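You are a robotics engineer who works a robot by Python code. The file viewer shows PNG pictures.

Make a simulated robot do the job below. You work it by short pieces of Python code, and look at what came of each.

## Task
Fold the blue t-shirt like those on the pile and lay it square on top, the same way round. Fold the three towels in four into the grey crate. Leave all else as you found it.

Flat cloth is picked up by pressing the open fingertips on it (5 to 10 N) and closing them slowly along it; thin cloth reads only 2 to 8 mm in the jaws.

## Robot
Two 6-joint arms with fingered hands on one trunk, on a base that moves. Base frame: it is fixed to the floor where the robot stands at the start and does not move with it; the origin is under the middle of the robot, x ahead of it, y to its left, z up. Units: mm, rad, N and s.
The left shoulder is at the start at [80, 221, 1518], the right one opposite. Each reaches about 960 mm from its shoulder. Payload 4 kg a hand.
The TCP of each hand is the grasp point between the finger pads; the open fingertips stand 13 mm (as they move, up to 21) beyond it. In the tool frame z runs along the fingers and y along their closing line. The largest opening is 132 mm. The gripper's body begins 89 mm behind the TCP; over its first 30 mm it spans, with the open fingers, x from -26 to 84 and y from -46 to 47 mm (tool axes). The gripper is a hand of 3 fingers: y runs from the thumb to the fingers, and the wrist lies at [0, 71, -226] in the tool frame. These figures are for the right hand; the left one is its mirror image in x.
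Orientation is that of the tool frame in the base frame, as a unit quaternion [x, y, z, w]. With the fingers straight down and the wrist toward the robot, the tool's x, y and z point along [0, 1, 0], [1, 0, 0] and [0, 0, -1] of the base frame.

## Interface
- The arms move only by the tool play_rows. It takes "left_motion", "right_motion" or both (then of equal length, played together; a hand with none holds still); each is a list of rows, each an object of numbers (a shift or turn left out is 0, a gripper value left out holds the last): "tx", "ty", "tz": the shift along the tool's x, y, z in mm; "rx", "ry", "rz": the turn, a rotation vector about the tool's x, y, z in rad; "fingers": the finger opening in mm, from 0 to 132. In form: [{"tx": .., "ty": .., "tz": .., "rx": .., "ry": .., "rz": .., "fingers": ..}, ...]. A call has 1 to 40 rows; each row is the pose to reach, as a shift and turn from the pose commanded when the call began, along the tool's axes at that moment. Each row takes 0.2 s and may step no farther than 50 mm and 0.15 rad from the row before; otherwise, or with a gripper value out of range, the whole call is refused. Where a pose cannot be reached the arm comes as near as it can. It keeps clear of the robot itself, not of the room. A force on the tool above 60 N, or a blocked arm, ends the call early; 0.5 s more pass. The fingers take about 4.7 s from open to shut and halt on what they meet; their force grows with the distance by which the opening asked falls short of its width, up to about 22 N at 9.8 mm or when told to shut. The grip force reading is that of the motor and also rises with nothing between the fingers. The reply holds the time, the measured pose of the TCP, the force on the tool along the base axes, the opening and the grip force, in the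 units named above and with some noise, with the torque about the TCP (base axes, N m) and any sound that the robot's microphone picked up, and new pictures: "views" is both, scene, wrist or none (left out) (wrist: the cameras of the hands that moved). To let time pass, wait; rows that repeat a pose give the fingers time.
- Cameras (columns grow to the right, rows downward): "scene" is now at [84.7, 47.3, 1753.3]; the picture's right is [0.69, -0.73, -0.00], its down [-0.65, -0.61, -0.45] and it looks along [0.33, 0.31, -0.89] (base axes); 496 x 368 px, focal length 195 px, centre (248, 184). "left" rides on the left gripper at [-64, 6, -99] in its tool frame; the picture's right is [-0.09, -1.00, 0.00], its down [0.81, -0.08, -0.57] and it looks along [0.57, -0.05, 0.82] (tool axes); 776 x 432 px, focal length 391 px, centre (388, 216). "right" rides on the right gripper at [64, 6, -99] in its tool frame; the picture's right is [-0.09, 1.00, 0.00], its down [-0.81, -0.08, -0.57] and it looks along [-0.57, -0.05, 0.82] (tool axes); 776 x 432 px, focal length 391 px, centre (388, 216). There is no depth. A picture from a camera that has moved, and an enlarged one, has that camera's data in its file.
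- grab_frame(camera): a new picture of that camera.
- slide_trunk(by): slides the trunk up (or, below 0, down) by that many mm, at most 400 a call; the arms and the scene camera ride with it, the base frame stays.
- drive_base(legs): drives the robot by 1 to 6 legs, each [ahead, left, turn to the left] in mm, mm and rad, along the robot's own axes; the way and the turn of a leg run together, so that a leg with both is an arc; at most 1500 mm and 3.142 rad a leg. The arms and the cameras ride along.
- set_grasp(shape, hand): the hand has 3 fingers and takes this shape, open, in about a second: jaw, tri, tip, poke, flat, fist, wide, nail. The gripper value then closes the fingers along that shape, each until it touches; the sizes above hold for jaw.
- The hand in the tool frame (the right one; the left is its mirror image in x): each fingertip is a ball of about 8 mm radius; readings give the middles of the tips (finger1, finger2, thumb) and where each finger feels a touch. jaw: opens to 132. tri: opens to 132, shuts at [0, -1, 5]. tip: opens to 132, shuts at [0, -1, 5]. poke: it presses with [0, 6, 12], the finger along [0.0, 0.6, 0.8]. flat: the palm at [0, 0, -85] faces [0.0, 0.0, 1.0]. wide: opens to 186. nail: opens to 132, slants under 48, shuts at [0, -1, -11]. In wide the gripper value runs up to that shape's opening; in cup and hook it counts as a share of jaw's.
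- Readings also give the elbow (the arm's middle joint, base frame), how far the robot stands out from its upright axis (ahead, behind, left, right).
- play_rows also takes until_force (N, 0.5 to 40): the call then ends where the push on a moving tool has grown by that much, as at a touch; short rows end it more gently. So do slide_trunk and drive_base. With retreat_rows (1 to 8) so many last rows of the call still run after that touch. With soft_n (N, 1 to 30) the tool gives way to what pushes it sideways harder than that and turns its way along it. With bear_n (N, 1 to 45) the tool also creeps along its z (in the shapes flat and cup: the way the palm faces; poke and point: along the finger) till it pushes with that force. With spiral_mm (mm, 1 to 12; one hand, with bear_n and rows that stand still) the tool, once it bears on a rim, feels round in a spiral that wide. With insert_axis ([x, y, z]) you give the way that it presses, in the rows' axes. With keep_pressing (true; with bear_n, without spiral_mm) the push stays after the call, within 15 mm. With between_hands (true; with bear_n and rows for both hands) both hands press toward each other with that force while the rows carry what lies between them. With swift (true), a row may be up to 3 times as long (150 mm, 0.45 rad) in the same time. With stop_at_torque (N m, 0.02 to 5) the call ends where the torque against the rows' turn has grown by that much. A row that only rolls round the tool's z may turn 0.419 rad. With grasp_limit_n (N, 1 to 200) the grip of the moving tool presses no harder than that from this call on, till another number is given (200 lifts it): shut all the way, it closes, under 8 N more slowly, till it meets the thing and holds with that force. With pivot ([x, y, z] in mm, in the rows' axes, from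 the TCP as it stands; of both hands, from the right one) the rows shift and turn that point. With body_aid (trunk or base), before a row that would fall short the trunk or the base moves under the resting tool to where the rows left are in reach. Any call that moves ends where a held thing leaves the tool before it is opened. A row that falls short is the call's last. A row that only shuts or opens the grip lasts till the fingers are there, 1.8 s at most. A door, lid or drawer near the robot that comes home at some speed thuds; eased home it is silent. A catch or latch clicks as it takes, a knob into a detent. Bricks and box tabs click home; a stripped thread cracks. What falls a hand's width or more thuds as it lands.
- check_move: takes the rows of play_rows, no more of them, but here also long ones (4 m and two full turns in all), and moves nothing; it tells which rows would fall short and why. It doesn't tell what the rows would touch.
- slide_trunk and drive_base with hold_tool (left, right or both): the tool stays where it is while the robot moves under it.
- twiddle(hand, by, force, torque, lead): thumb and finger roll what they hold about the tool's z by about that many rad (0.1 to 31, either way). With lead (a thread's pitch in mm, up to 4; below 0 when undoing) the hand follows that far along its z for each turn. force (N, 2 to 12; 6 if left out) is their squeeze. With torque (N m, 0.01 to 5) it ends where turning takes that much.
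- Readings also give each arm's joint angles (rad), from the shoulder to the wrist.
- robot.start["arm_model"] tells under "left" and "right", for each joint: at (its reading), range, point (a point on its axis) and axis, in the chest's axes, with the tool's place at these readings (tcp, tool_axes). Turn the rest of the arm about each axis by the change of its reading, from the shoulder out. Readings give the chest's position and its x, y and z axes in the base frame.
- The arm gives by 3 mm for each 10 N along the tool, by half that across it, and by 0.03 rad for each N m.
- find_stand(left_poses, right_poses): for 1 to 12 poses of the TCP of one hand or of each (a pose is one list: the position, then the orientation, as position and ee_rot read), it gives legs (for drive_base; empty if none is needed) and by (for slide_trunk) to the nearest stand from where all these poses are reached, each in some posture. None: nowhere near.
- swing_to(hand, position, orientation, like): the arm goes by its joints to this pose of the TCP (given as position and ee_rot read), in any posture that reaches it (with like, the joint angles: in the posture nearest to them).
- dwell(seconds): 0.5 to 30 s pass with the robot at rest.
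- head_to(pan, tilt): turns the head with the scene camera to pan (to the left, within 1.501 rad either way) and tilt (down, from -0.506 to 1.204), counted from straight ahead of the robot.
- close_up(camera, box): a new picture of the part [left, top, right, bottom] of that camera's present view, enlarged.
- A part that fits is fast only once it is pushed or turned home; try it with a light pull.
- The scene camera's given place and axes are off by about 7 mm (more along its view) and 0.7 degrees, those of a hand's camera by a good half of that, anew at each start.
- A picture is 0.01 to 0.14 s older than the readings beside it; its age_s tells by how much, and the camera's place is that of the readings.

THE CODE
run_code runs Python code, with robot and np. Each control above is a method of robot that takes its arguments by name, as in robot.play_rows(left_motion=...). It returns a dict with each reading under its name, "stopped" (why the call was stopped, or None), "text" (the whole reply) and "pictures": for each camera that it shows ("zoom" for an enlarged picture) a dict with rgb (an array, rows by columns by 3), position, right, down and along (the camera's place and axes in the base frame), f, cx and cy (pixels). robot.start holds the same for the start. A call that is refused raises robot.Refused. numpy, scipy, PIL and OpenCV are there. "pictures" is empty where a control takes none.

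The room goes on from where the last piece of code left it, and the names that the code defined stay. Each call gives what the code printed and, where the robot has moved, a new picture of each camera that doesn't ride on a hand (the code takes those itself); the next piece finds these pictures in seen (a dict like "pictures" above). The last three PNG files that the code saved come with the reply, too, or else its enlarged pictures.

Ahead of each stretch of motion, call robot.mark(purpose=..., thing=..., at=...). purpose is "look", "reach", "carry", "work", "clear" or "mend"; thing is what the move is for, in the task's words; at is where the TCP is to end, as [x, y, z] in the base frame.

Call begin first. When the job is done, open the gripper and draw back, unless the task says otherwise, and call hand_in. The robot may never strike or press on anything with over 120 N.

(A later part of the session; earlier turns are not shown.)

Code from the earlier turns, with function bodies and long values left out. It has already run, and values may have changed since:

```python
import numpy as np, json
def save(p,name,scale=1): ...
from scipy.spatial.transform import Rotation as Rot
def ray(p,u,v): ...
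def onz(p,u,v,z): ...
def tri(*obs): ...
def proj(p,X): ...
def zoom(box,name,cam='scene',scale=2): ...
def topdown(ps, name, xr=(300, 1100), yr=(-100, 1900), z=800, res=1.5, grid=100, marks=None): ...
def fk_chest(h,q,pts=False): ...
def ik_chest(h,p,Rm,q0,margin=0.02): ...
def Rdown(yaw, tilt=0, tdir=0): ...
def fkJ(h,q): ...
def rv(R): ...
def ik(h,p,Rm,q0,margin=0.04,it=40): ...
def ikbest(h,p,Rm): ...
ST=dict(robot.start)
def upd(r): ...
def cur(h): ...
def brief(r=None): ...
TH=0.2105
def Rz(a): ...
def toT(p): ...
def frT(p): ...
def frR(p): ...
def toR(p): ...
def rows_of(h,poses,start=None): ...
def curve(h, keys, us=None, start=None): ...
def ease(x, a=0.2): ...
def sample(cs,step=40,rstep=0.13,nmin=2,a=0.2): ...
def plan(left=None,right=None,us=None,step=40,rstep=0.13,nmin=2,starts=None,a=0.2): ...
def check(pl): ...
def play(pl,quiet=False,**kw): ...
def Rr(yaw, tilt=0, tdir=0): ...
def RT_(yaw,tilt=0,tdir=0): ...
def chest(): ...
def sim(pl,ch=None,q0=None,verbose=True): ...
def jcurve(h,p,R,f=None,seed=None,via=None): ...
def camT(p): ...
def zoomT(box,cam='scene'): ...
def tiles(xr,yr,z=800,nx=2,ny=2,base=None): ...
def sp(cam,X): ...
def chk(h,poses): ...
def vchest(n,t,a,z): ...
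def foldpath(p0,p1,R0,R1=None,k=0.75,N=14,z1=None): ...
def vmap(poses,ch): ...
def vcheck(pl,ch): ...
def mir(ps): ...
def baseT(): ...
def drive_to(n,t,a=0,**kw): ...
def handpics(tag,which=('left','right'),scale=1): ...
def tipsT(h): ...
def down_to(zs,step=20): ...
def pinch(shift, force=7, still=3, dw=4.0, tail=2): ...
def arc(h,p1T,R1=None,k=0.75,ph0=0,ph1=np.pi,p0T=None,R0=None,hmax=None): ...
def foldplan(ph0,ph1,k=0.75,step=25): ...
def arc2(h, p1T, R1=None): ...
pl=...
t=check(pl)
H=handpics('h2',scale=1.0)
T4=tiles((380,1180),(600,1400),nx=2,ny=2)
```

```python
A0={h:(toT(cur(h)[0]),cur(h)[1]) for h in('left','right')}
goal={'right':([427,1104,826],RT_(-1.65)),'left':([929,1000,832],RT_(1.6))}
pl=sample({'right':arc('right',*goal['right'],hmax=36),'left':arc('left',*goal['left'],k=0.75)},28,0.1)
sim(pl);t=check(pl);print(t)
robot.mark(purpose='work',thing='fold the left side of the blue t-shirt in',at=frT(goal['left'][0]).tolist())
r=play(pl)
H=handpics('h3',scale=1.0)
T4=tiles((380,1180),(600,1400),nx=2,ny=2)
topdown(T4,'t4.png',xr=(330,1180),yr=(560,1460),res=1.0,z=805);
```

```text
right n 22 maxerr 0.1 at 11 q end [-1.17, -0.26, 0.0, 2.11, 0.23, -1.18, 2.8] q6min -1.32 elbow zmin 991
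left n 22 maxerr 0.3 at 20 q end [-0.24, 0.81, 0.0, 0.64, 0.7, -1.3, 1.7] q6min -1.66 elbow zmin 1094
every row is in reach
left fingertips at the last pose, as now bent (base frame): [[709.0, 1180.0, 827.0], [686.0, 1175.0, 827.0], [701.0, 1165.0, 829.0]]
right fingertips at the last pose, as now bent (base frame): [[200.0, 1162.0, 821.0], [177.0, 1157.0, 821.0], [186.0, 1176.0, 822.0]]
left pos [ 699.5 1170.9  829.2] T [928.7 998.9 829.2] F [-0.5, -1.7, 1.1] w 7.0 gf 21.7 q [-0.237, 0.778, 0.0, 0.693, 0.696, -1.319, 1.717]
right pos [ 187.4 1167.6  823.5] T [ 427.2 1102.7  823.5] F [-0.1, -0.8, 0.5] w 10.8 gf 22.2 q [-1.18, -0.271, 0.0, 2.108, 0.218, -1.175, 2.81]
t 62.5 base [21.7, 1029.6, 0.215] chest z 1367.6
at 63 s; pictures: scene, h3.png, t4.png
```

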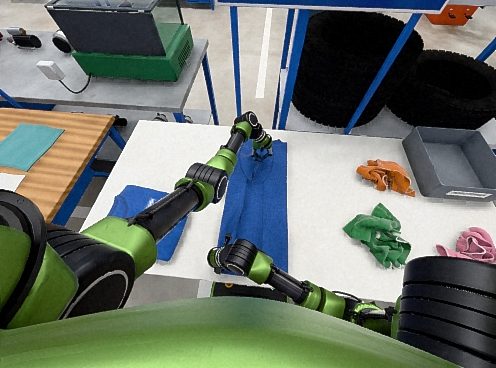

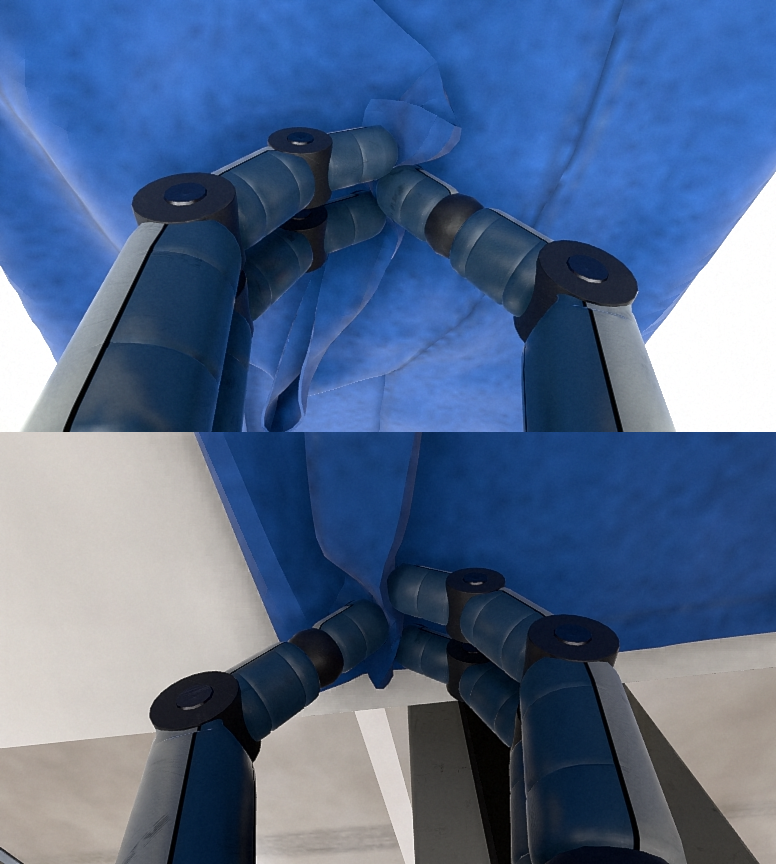

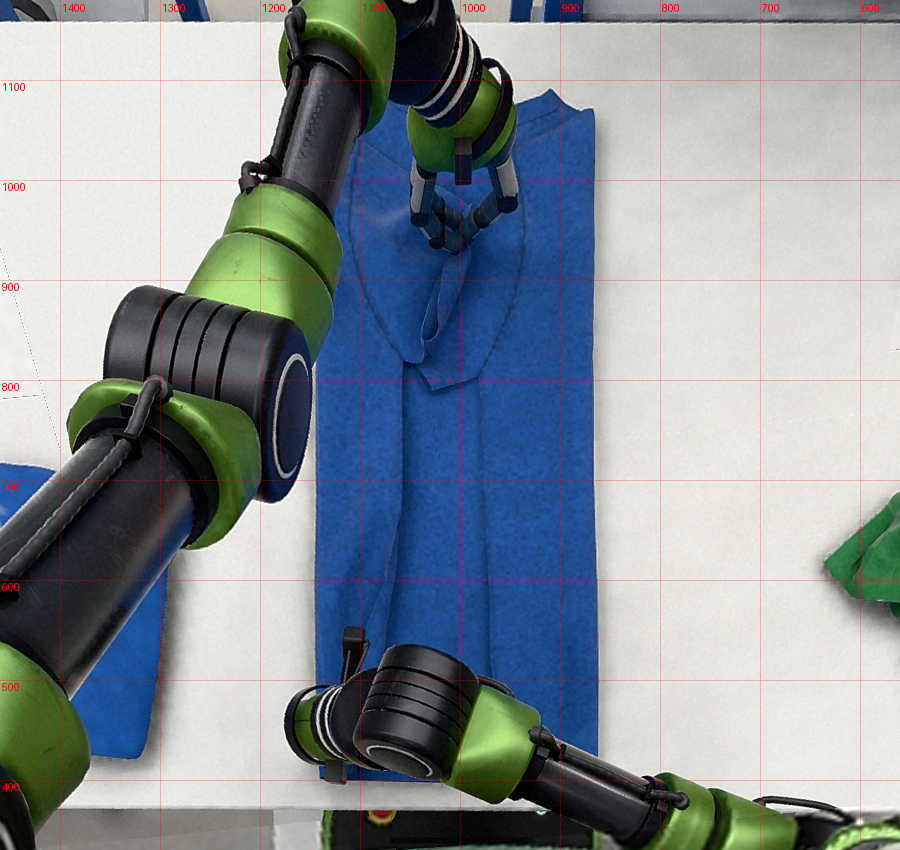

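```python
def seq(h,keys):
    # keys: (posT,R,fingers,nrows) linear pieces
    p0,R0=cur(h);p0=toT(p0);f0=None;out=[]
    for p,R,f,n in keys:
        p=np.array(p,float) if p is not None else p0;R=R0 if R is None else R;w=rv(R@R0.T)
        fs=(ST[h+'_width'] if f0 is None else f0)
        for i in range(1,n+1):
            u=i/n;out.append((frT(p0+(p-p0)*u),Rot.from_rotvec(w*u).as_matrix()@R0,None if f is None else fs+(f-fs)*u))
        p0,R0=p,R
        if f is not None:f0=f
    return out
pl={'left':seq('left',[([929,982,830],None,None,3),([929,965,829],None,36,5),([922,930,828],RT_(1.62),None,4),([898,892,828],RT_(1.7),None,4),([880,885,860],None,None,2)]),
    'right':seq('right',[([427,1091,824],None,None,3),([427,1074,823],None,36,5),([428,1037,823],None,None,4),([429,1000,823],None,None,4),([445,975,855],None,None,2)])}
sim(pl)
robot.mark(purpose='work',thing='lay down and smooth the left side of the blue t-shirt',at=frT([880,885,860]).tolist())
r=play(pl)
H=handpics('h3',scale=1.0)
T4=tiles((380,1180),(600,1400),nx=2,ny=2)
topdown(T4,'t4.png',xr=(330,1180),yr=(560,1460),res=1.0,z=805);
```

```text
left n 18 maxerr 0.2 at 7 q end [-0.44, 0.71, 0.0, 0.9, 0.6, -1.25, 2.06] q6min -1.29 elbow zmin 1109
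right n 18 maxerr 0.3 at 14 q end [-0.79, -0.54, 0.0, 2.38, 0.45, -1.3, 2.44] q6min -1.30 elbow zmin 996
left pos [ 675.1 1048.8  859.4] T [879.3 884.6 859.4] F [-0.5, -1.9, -0.2] w 35.7 gf 0.0 q [-0.445, 0.695, 0.0, 0.935, 0.599, -1.264, 2.065]
right pos [ 230.9 1046.1  855.3] T [444.4 974.8 855.3] F [-0.9, -1.1, 0.1] w 35.7 gf 0.0 q [-0.805, -0.546, 0.0, 2.386, 0.442, -1.293, 2.447]
t 66.7 base [21.7, 1029.6, 0.215] chest z 1367.6
at 67 s; pictures: scene, h3.png, t4.png
```

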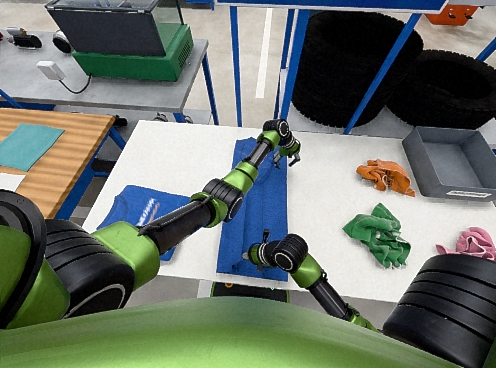

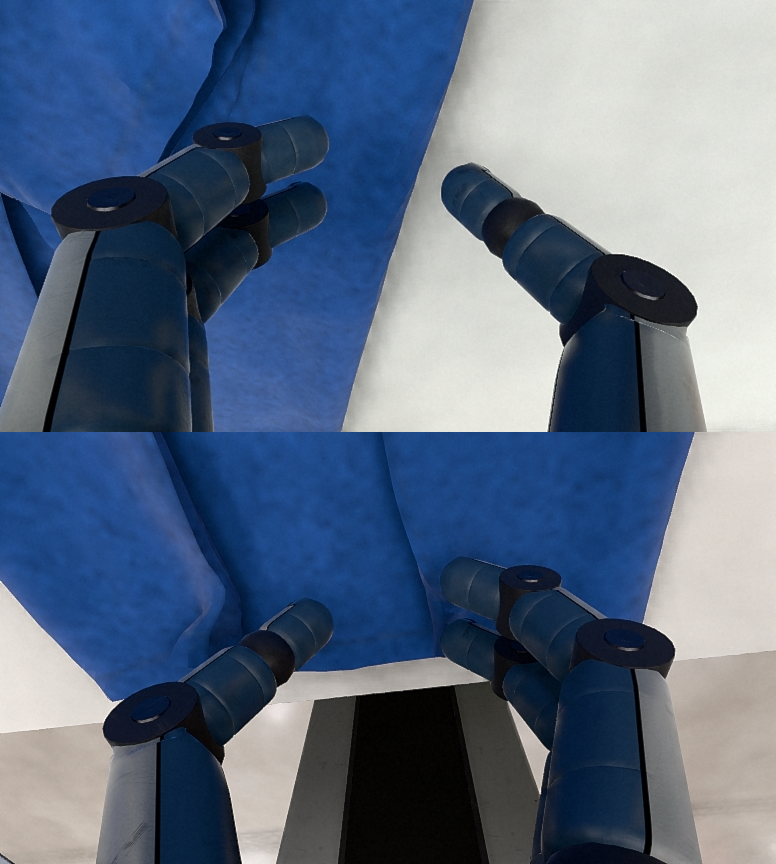

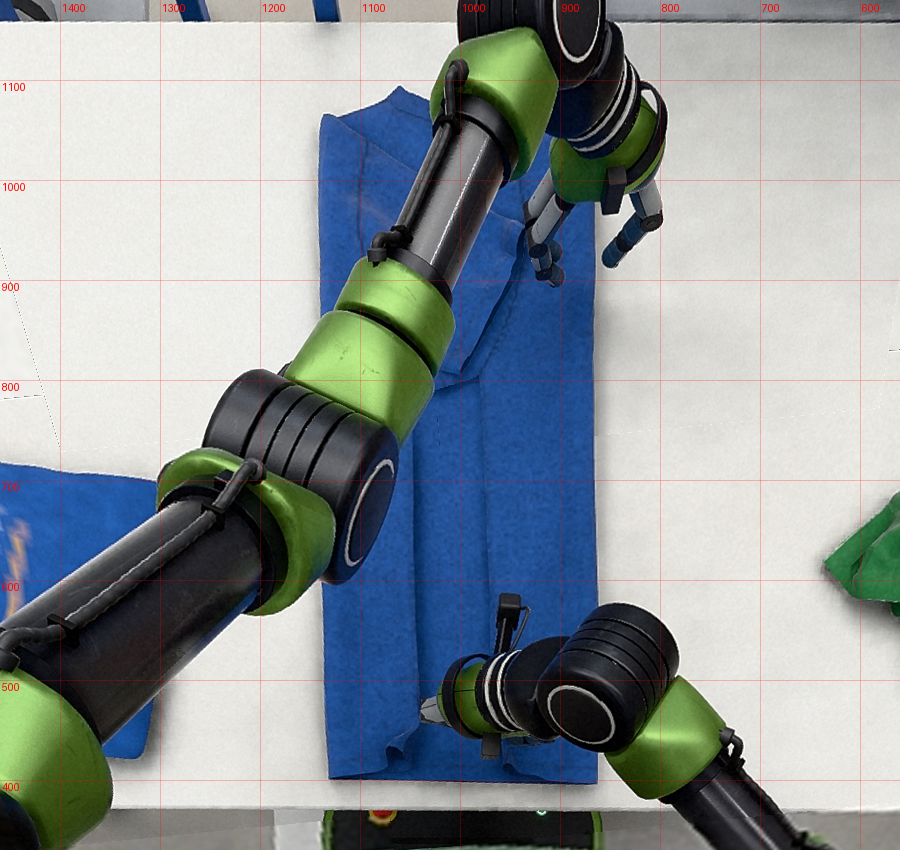

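```python
def mirT(ps,tc):
    out=[]
    for p,R,f in ps:
        q=toT(p);q[1]=2*tc-q[1];M=Rz(TH)@np.diag([1,-1,1])@Rz(-TH)
        out.append((frT(q),M@R@np.diag([-1,1,1]),f))
    return out
for n0 in (236,200,170,150):
  for yaw in (2.3,2.0,1.6):
    ch=vchest(n0,1000,0,1368)
    L=[(frT([600,1150,860]),RT_(2.0),None),(frT([428,1103,850]),RT_(yaw),None),(frT([428,1103,813]),RT_(yaw),None),(frT([470,1103,900]),RT_(yaw),None),(frT([560,1103,980]),RT_(2.3),None),(frT([665,1103,1030]),RT_(2.3),None)]
    print(n0,yaw,vcheck({'left':L},ch).split('\n')[0][:170])
for n0 in (300,320,340):
  for yaw in (2.3,2.0,1.6):
    ch=vchest(n0,1000,0,1368)
    L=[(frT([815,1103,1030]),RT_(2.3),None),(frT([950,1103,950]),RT_(yaw),None),(frT([1055,1110,830]),RT_(yaw),None)]
    print(n0,yaw,vcheck({'left':L},ch).split('\n')[0][:170])
```

```text
236 2.3 left hand would fall short: row 2, 4, 5, 6 (row 2: joint 6 at its end (1 is at the shoulder); short by 4.0 mm and 0.0 rad; another posture of the arm reaches the last pos
236 2.0 left hand would fall short: row 4, 5, 6 (row 4: joint 3 at its end (1 is at the shoulder); short by 5.0 mm and 0.0 rad; another posture of the arm reaches the last pose; 
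236 1.6 left hand would fall short: row 5, 6 (row 5: joint 3 at its end (1 is at the shoulder); short by 93.0 mm and 0.541 rad; another posture of the arm reaches the last pose; 
200 2.3 every row is in reach
200 2.0 every row is in reach
200 1.6 every row is in reach
170 2.3 every row is in reach
170 2.0 every row is in reach
170 1.6 every row is in reach
150 2.3 every row is in reach
150 2.0 every row is in reach
150 1.6 every row is in reach
300 2.3 every row is in reach
300 2.0 every row is in reach
300 1.6 left hand would fall short: row 3 (row 3: the arm is stretched; short by 22.0 mm and 0.0 rad; the last pose is in reach with the trunk moved by -50.0 mm; with body_aid th
320 2.3 every row is in reach
320 2.0 every row is in reach
320 1.6 every row is in reach
340 2.3 every row is in reach
340 2.0 every row is in reach
340 1.6 every row is in reach
at 67 s; pictures: scene
```

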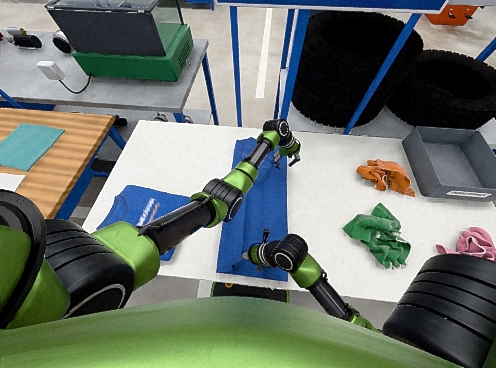

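```python
robot.mark(purpose='reach',thing='hem of the blue t-shirt',at=frT([425,1102,850]).tolist())
r=drive_to(188,1000)
pl=plan(left=[(frT([700,1040,880]),RT_(1.9),None),(frT([540,1120,875]),RT_(2.2),None),(frT([425,1102,848]),RT_(2.3),32)],
        right=[(frT([415,900,865]),RT_(-2.0),None),(frT([422,890,858]),RT_(-2.25),None),(frT([422,897,848]),RT_(-2.3),32)],us=[0.4,0.72,1],step=45)
sim(pl);t=check(pl);print(t)
if t.startswith('every'):
    r=play(pl)
    H=handpics('h1',scale=1.3)
    T4=tiles((380,1180),(600,1400),nx=2,ny=2)
    topdown(T4,'t4.png',xr=(330,1180),yr=(560,1460),res=1.0,z=805);
    for h in H: print(h,tipsT(h))
```

```text
baseT [190.2 995.5] -0.002
left n 17 maxerr 0.3 at 16 q end [-0.48, -0.72, 0.0, 2.44, 0.26, -1.06, 2.73] q6min -1.55 elbow zmin 992
right n 17 maxerr 0.2 at 9 q end [-0.57, -0.7, 0.0, 2.43, 0.21, -1.06, 2.82] q6min -1.30 elbow zmin 1026
every row is in reach
left fingertips at the last pose, as now bent (base frame): [[171.0, 1192.0, 843.0], [157.0, 1172.0, 842.0], [207.0, 1151.0, 844.0]]
right fingertips at the last pose, as now bent (base frame): [[222.0, 937.0, 843.0], [202.0, 949.0, 843.0], [238.0, 989.0, 844.0]]
left pos [ 184.7 1166.9  847.7] T [ 424.4 1102.5  847.7] F [0.1, -1.8, 1.3] w 32.2 gf 0.1 q [-0.508, -0.723, 0.0, 2.438, 0.243, -1.058, 2.761]
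right pos [224.5 965.9 848.4] T [421.4 897.7 848.4] F [0.1, -2.1, -0.1] w 32.9 gf 0.1 q [-0.583, -0.709, 0.0, 2.436, 0.194, -1.054, 2.838]
t 73.4 base [-22.1, 1013.3, 0.209] chest z 1367.6
left [[ 417.5 1128.1  842.5]
 [ 399.3 1112.2  842.6]
 [ 440.8 1084.3  843.6]]
right [[415.7 871.3 843.6]
 [396.8 887.6 843.2]
 [438.2 917.  844.3]]
at 73 s; pictures: scene, h1.png, t4.png
```

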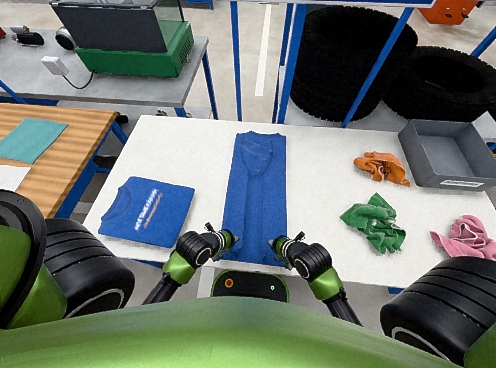

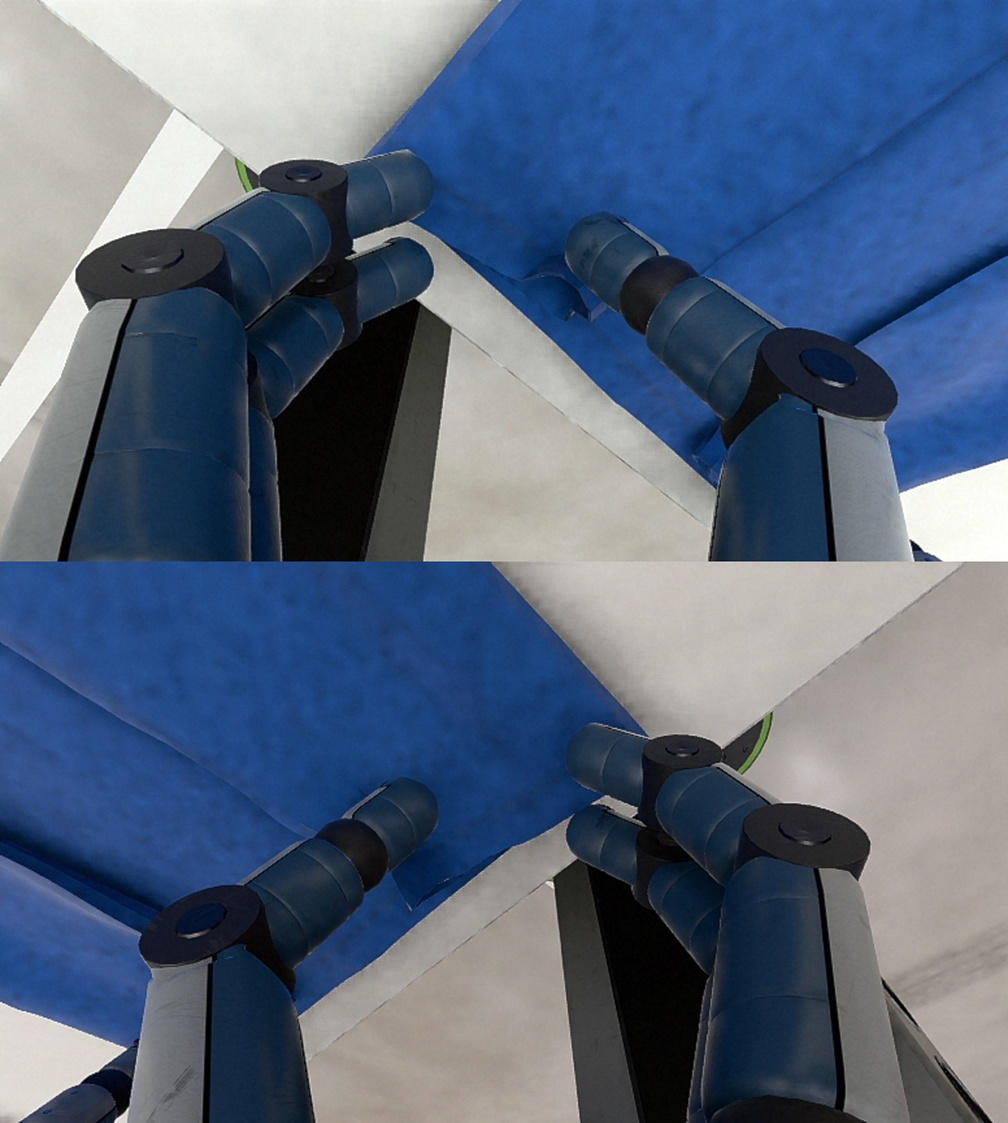

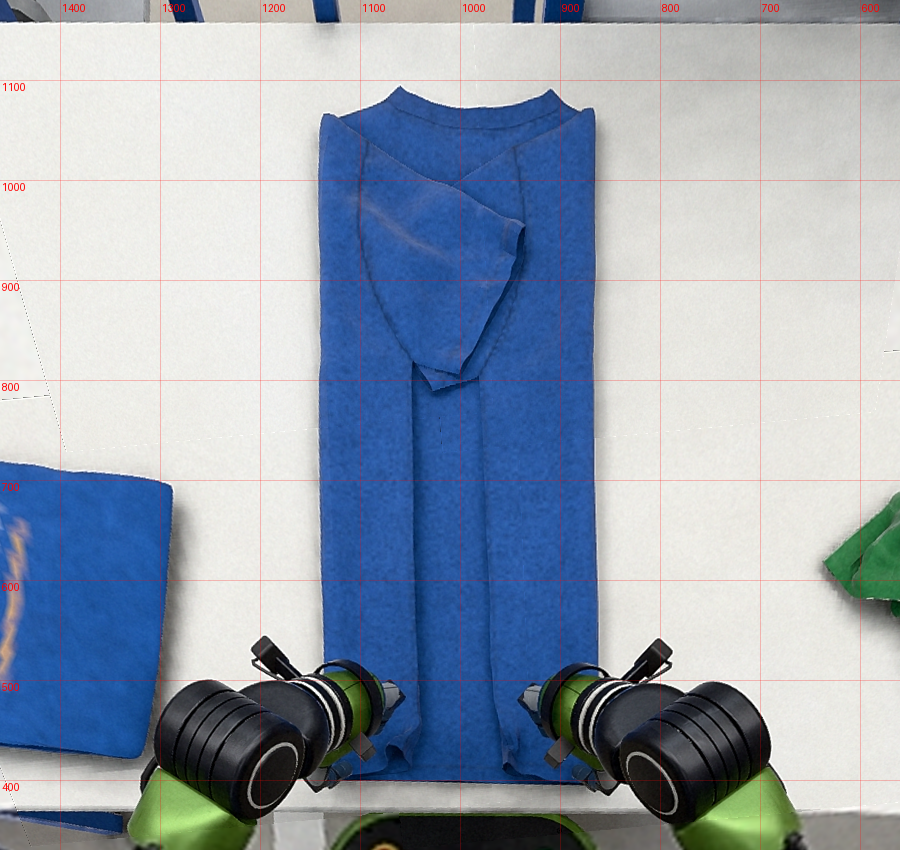

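```python
robot.mark(purpose='reach',thing='hem of the blue t-shirt',at=frT([425,1102,816]).tolist())
r=play(plan(left=[(frT([425,1102,822]),RT_(2.3),None)],right=[(frT([422,897,822]),RT_(-2.3),None)],step=20),quiet=True)
r=pinch({'left':-1.3,'right':-1.3})
H=handpics('h2',scale=1.0)
pL=toT(cur('left')[0]);pR=toT(cur('right')[0]);HP=(pL.copy(),pR.copy())
robot.mark(purpose='work',thing='fold the blue t-shirt in half',at=frT([520,pL[1],935]).tolist())
pl=plan(left=[(frT(pL+[20,0,40]),None,None),(frT(pL+[85,0,120]),None,None)],right=[(frT(pR+[20,0,40]),None,None),(frT(pR+[85,0,120]),None,None)],step=25)
sim(pl);r=play(pl)
H=handpics('h3',scale=1.0)
T4=tiles((380,1180),(600,1400),nx=2,ny=2)
topdown(T4,'t4.png',xr=(330,1180),yr=(560,1460),res=1.0,z=805);
```

```text
left pos [ 200.5 1155.6  814.3] T [ 437.5 1088.2  814.3] F [-2.0, -1.5, 6.3] w 4.2 gf 22.4 q [-0.552, -0.663, 0.0, 2.318, 0.215, -0.984, 2.805]
right pos [234.5 981.2 815.8] T [434.3 910.5 815.8] F [-0.9, -2.6, 6.2] w 11.9 gf 21.8 q [-0.609, -0.651, 0.0, 2.318, 0.182, -0.99, 2.854]
t 77.7 base [-22.1, 1013.3, 0.209] chest z 1367.6
left n 8 maxerr 0.1 at 0 q end [-0.34, -0.32, 0.0, 2.48, 0.31, -1.52, 2.73] q6min -1.52 elbow zmin 1000
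right n 8 maxerr 0.1 at 0 q end [-0.39, -0.31, 0.0, 2.48, 0.28, -1.53, 2.76] q6min -1.53 elbow zmin 999
STOPPED: stopped in row 5 (left hand): the held thing left the tool; the commanded pose is now the measured one
left pos [ 236.3 1164.   876.2] T [ 474.3 1088.9  876.2] F [-0.7, -2.2, 0.5] w 0.0 gf 4.5 q [-0.44, -0.543, 0.0, 2.443, 0.262, -1.25, 2.751]
right pos [270.8 988.2 877.3] T [471.3 909.8 877.3] F [-0.3, -0.9, -0.2] w 11.5 gf 22.6 q [-0.487, -0.532, 0.0, 2.442, 0.241, -1.251, 2.78]
t 79.1 base [-22.1, 1013.3, 0.209] chest z 1367.6
at 79 s; pictures: scene, h2.png, h3.png, t4.png
```

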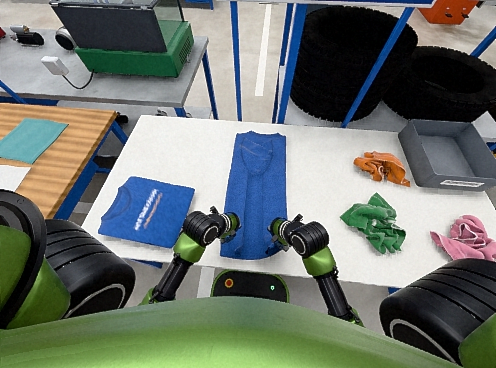

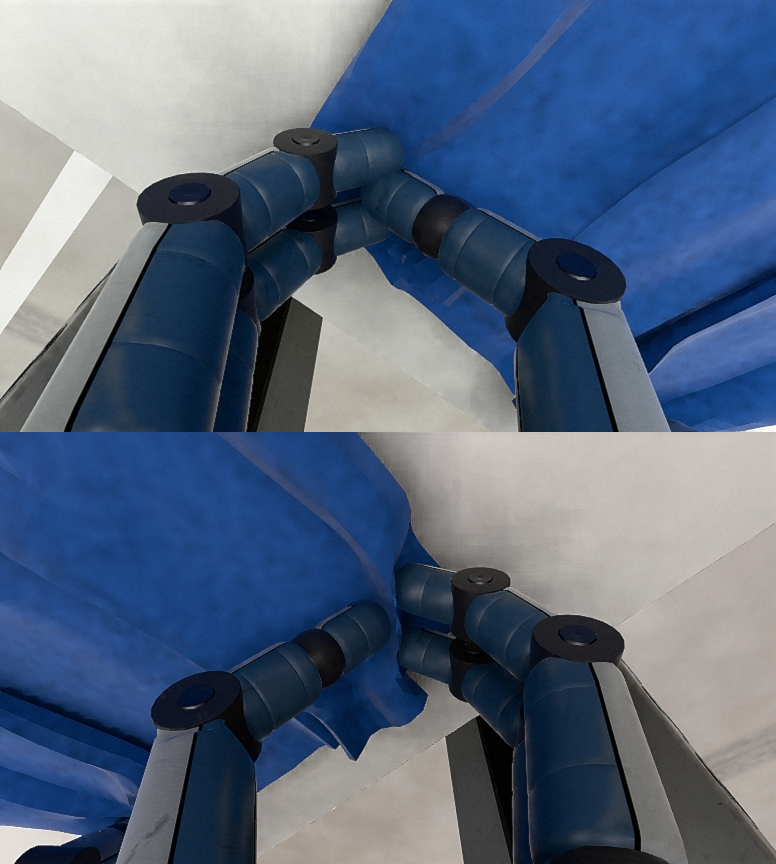

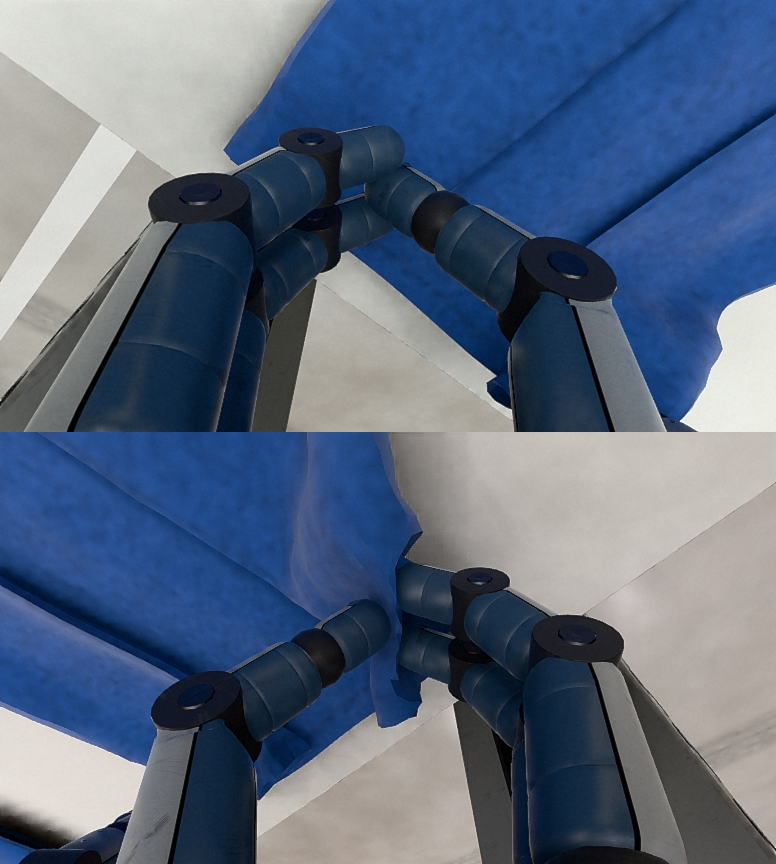

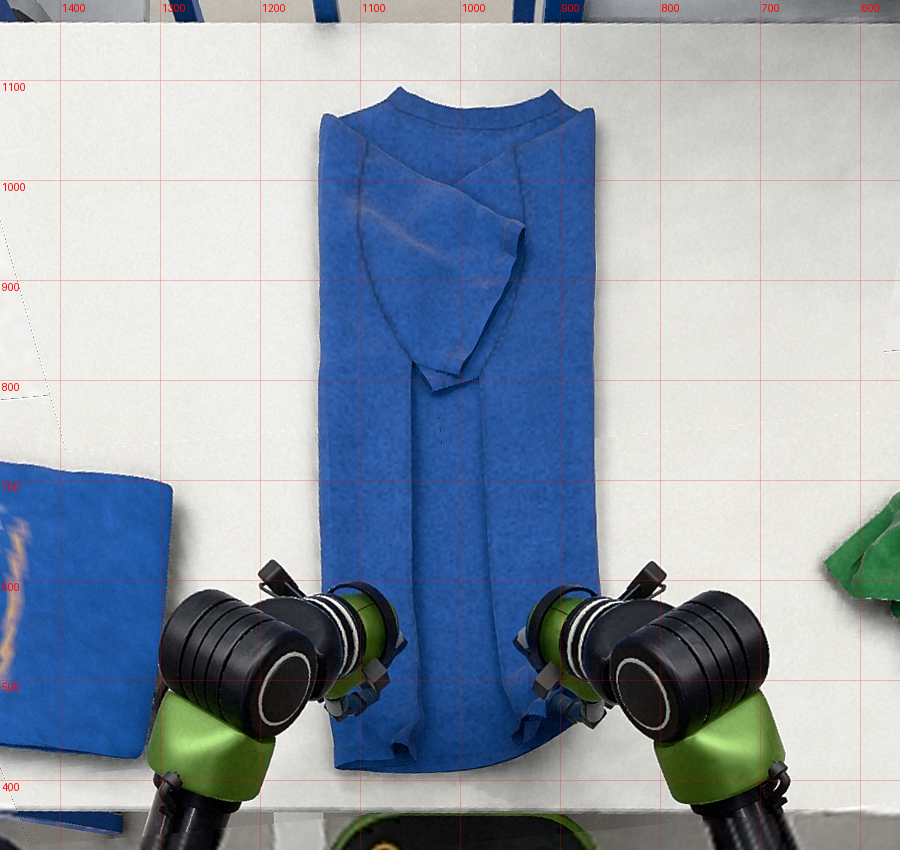

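```python
robot.mark(purpose='mend',thing='left hem corner of the blue t-shirt',at=frT([443,1090,816]).tolist())
pl={'left':seq('left',[([455,1090,866],None,20,3),([444,1090,845],None,44,4),([443,1090,822],None,44,2)])}
r=play(pl);H=handpics('h1',which=('left',));print(tipsT('left'))
r=pinch({'left':-1.1},force=9)
H=handpics('h2',scale=1.0)
```

```text
left pos [ 204.9 1158.3  822.1] T [ 442.4 1089.9  822.1] F [0.2, -1.7, 1.4] w 41.6 gf 0.0 q [-0.527, -0.654, 0.0, 2.337, 0.227, -1.019, 2.784]
right pos [270.4 988.1 877.4] T [470.9 909.8 877.4] F [-0.5, -1.7, -0.4] w 11.5 gf 22.3 q [-0.487, -0.532, 0.0, 2.442, 0.239, -1.251, 2.782]
t 81.7 base [-22.1, 1013.3, 0.209] chest z 1367.6
[[ 431.1 1119.7  815.6]
 [ 413.6 1103.9  816.1]
 [ 463.3 1067.8  816.7]]
left pos [ 221.3 1146.5  815.5] T [ 456.  1075.   815.5] F [-1.5, -0.5, 7.9] w 11.9 gf 22.0 q [-0.564, -0.593, 0.0, 2.29, 0.201, -1.025, 2.829]
right pos [270.1 988.  877.4] T [470.6 909.8 877.4] F [-0.1, -1.6, -0.5] w 11.5 gf 21.8 q [-0.487, -0.532, 0.0, 2.442, 0.239, -1.251, 2.782]
t 85.4 base [-22.1, 1013.3, 0.209] chest z 1367.6
at 86 s; pictures: scene, h1.png, h2.png
```

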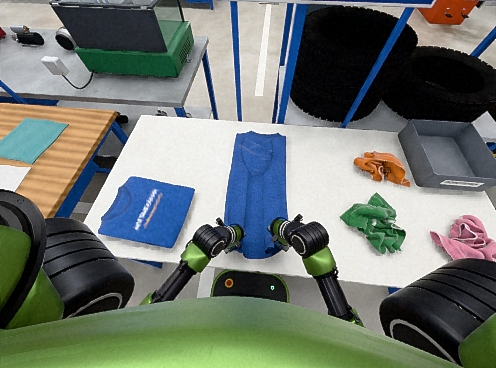

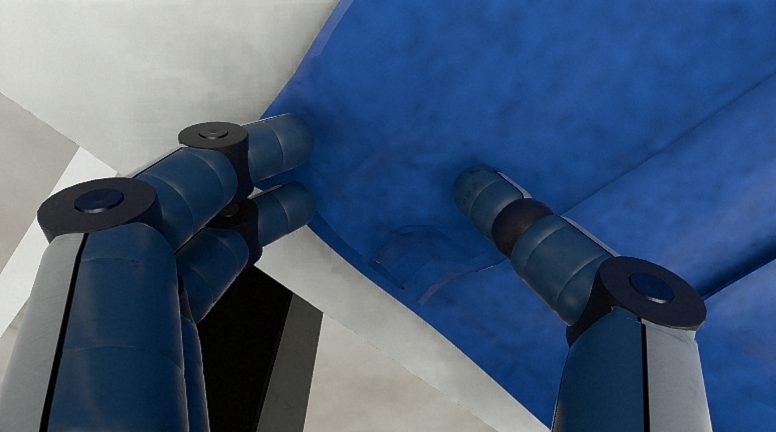

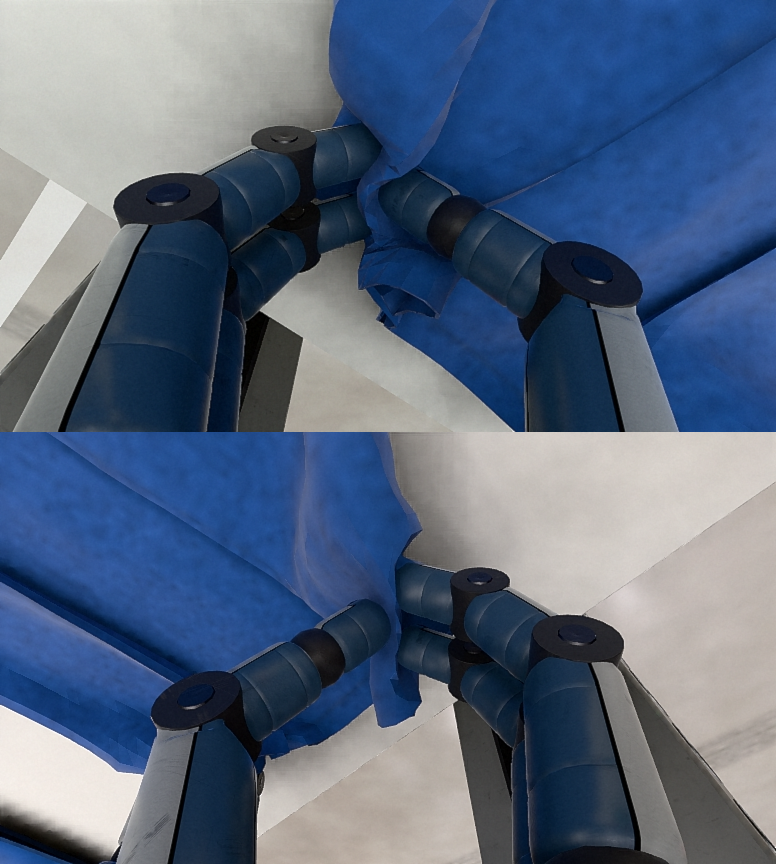

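```python
robot.mark(purpose='work',thing='fold the blue t-shirt in half',at=frT([660,1082,1015]).tolist())
pl=plan(left=[(frT([482,1080,872]),None,None),(frT([545,1082,950]),None,None),(frT([660,1082,1015]),None,None)],
        right=[(frT([480,910,890]),None,None),(frT([540,910,958]),None,None),(frT([660,910,1022]),None,None)],us=[0.25,0.58,1],step=28)
sim(pl);r=play(pl)
H=handpics('h3',scale=1.0)
T4=tiles((380,1180),(600,1400),nx=2,ny=2)
topdown(T4,'t4.png',xr=(330,1180),yr=(560,1460),res=1.0,z=805);
```

```text
left n 15 maxerr 0.3 at 13 q end [-0.22, 0.18, 0.0, 2.24, 0.39, -1.81, 2.75] q6min -1.81 elbow zmin 991
right n 15 maxerr 0.2 at 4 q end [-0.24, 0.2, 0.0, 2.24, 0.39, -1.82, 2.75] q6min -1.82 elbow zmin 991
left pos [ 419.  1196.4 1012.2] T [ 659.7 1082.4 1012.2] F [-0.6, -2.1, 0.7] w 8.4 gf 21.5 q [-0.23, 0.164, 0.0, 2.267, 0.384, -1.806, 2.751]
right pos [ 456.  1028.2 1021.9] T [ 660.8  910.2 1021.9] F [-0.7, -1.6, -0.2] w 11.5 gf 22.2 q [-0.241, 0.194, 0.0, 2.265, 0.387, -1.834, 2.756]
t 90.4 base [-22.1, 1013.3, 0.209] chest z 1367.6
at 90 s; pictures: scene, h3.png, t4.png
```

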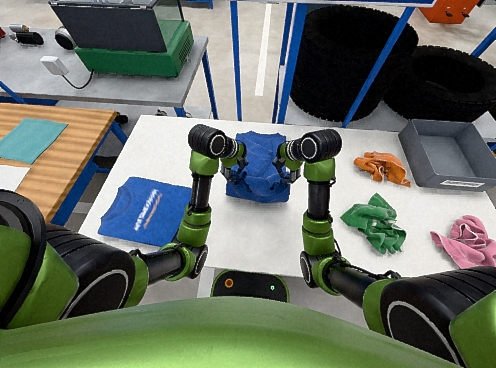

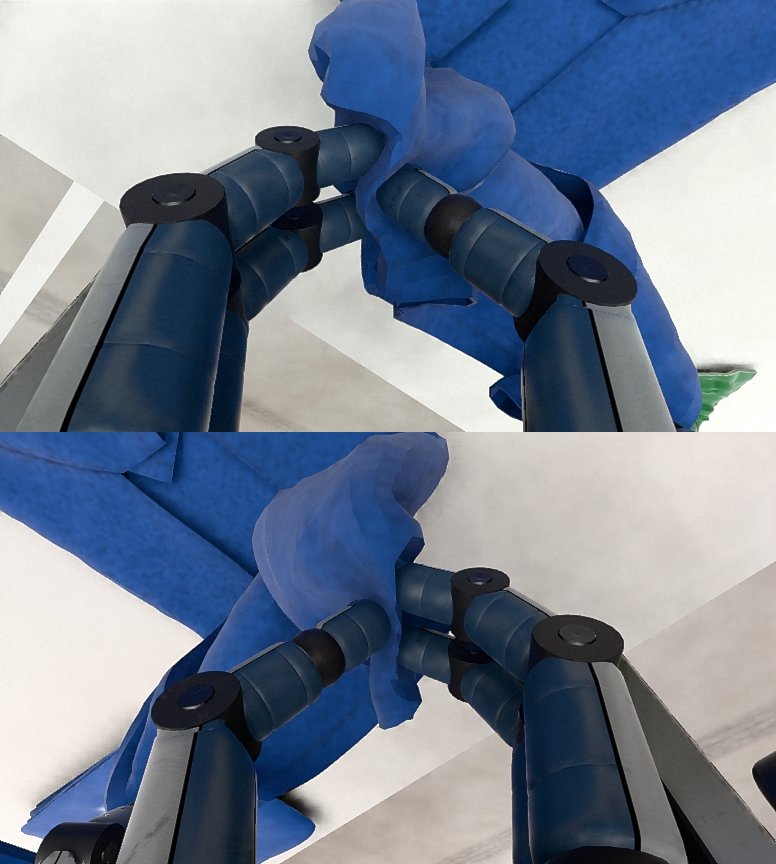

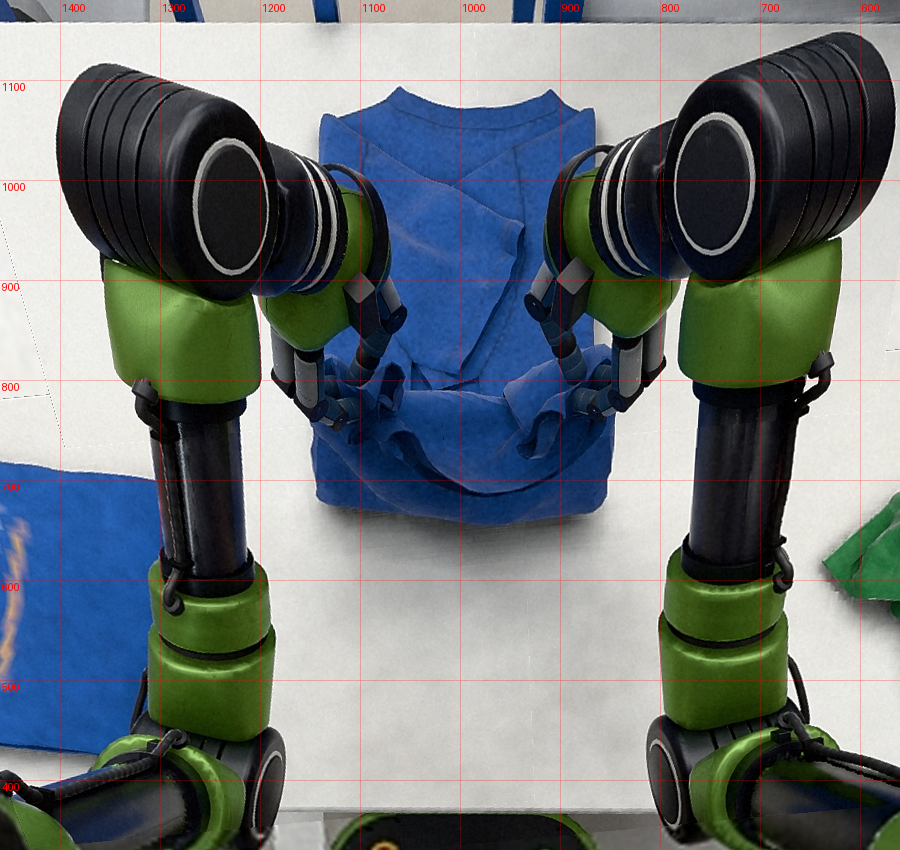

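```python
p=zoomT([215,135,305,205]);save(p,'za.png',2.2)
```

```text
at 90 s; pictures: za.png
```

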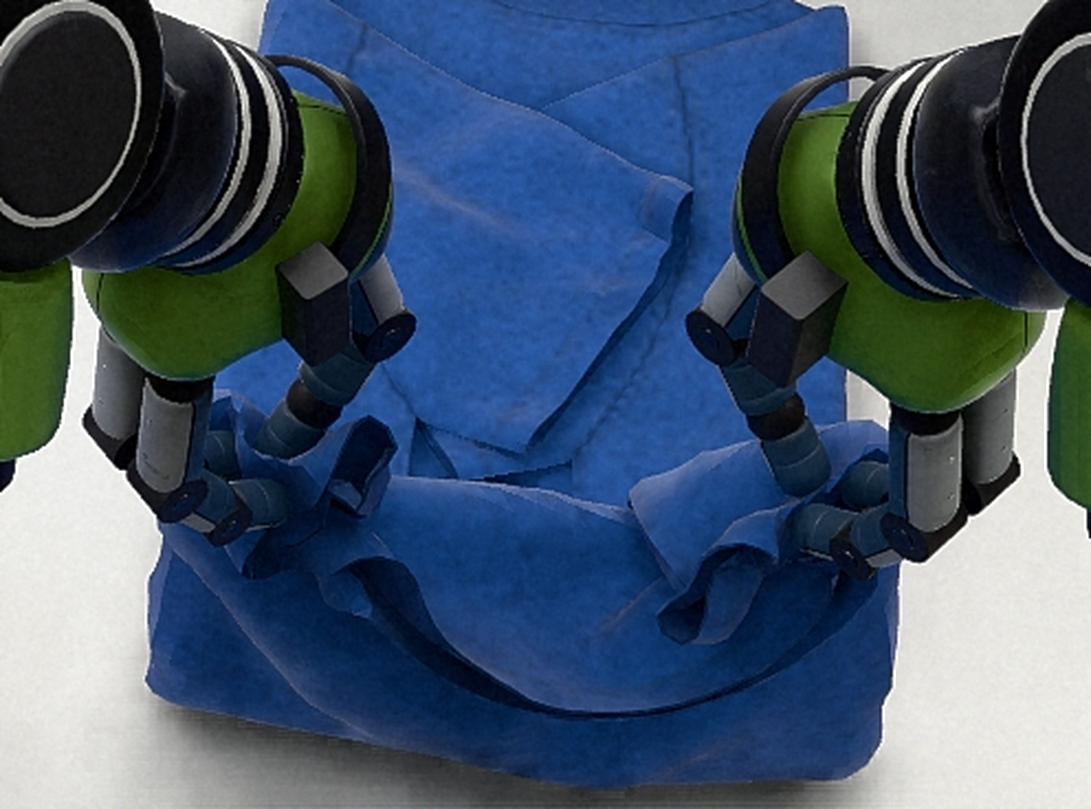

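```python
pl=plan(left=[(frT([690,1110,1020]),RT_(2.1),None)],right=[(frT([690,886,1027]),RT_(-2.1),None)],step=15)
sim(pl);r=play(pl)
r=drive_to(312,998);brief(r)
H=handpics('h3',scale=1.0)
p=zoomT([195,135,325,235]);save(p,'za.png',2.2)
```

```text
left n 4 maxerr 0.3 at 0 q end [-0.11, 0.26, 0.0, 2.15, 0.57, -1.89, 2.55] q6min -1.89 elbow zmin 1007
right n 4 maxerr 0.2 at 0 q end [-0.13, 0.28, 0.0, 2.15, 0.57, -1.9, 2.56] q6min -1.90 elbow zmin 1010
left pos [ 442.6 1229.9 1020.4] T [ 689.8 1110.3 1020.4] F [-0.9, -2.4, 0.5] w 8.4 gf 21.8 q [-0.113, 0.253, 0.0, 2.171, 0.569, -1.894, 2.552]
right pos [ 488.6 1010.6 1026.9] T [ 689.   886.2 1026.9] F [-0.5, -0.5, -0.6] w 11.5 gf 21.9 q [-0.136, 0.274, 0.0, 2.166, 0.567, -1.909, 2.571]
t 91.8 base [-22.1, 1013.3, 0.209] chest z 1367.6
baseT [309.8 996.1] -0.004
left pos [ 562.7 1257.  1020.7] T [ 812.9 1111.7 1020.7] F [-0.7, -2.3, 0.4] w 8.4 gf 21.9 q [-0.113, 0.253, 0.0, 2.171, 0.569, -1.894, 2.552]
right pos [ 609.  1037.1 1027.3] T [ 812.3  887.  1027.3] F [-0.4, -1.3, -0.7] w 11.5 gf 22.6 q [-0.134, 0.272, 0.0, 2.168, 0.567, -1.906, 2.569]
t 94.2 base [94.8, 1038.8, 0.207] chest z 1367.6
at 95 s; pictures: scene, h3.png, za.png
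```

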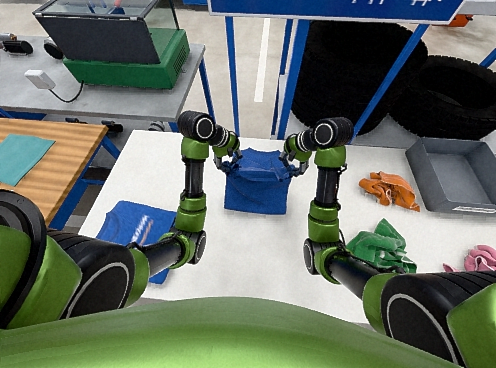

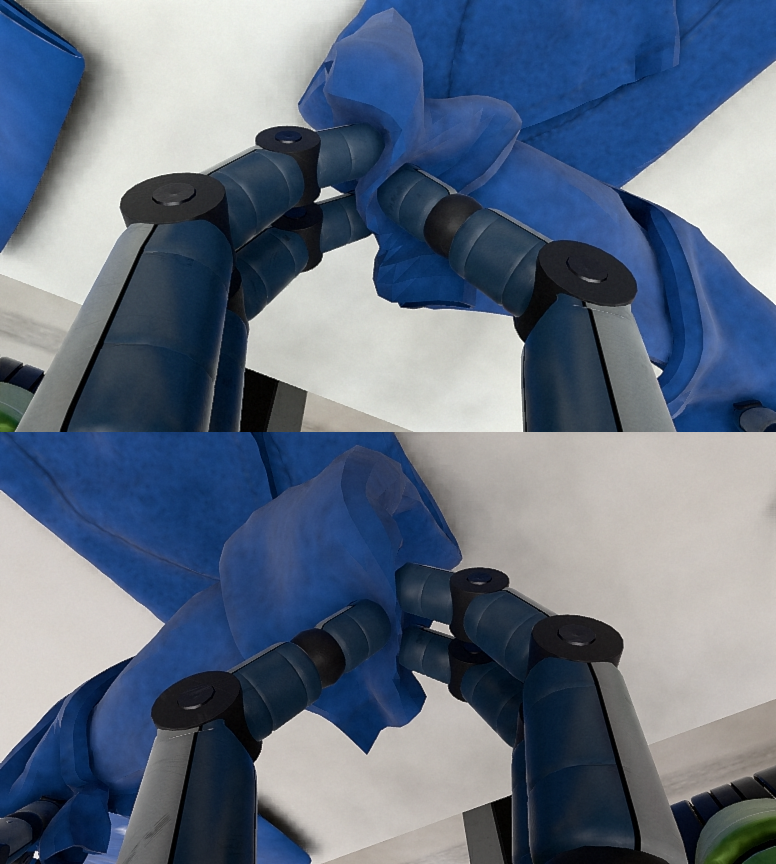

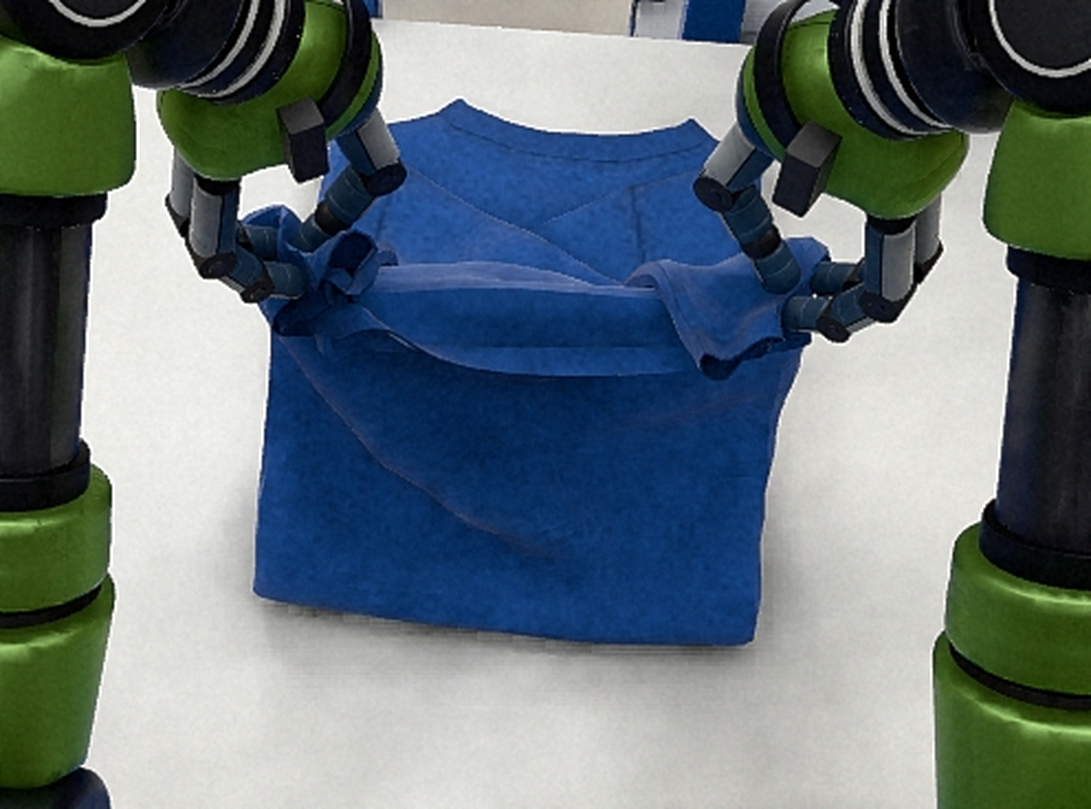

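```python
pl=plan(left=[(frT([925,1110,935]),RT_(2.0),None),(frT([997,1108,842]),RT_(1.9),None)],right=[(frT([930,890,940]),RT_(-2.0),None),(frT([1007,892,842]),RT_(-1.9),None)],us=[0.55,1],step=25)
sim(pl);r=play(pl)
H=handpics('h3',scale=1.0)
T4=tiles((680,1150),(800,1200),nx=1,ny=1)
topdown(T4,'t4.png',xr=(650,1180),yr=(700,1300),res=0.6,z=810,grid=50);
```

```text
left n 15 maxerr 1.4 at 1 q end [-0.07, 0.59, 0.0, 1.05, 0.65, -1.38, 1.94] q6min -1.88 elbow zmin 1016
right n 15 maxerr 1.4 at 1 q end [-0.09, 0.64, 0.0, 0.97, 0.65, -1.34, 1.92] q6min -1.89 elbow zmin 1019
left pos [ 743.8 1291.9  841.8] T [ 997.3 1108.   841.8] F [-1.0, -1.9, 1.3] w 8.0 gf 21.9 q [-0.07, 0.572, 0.0, 1.098, 0.641, -1.389, 1.95]
right pos [ 799.  1083.1  841.7] T [1007.7  892.2  841.7] F [-1.4, -1.4, 0.2] w 11.2 gf 22.0 q [-0.087, 0.62, 0.0, 1.018, 0.648, -1.36, 1.93]
t 98.1 base [94.7, 1038.8, 0.207] chest z 1367.6
at 99 s; pictures: scene, h3.png, t4.png
```

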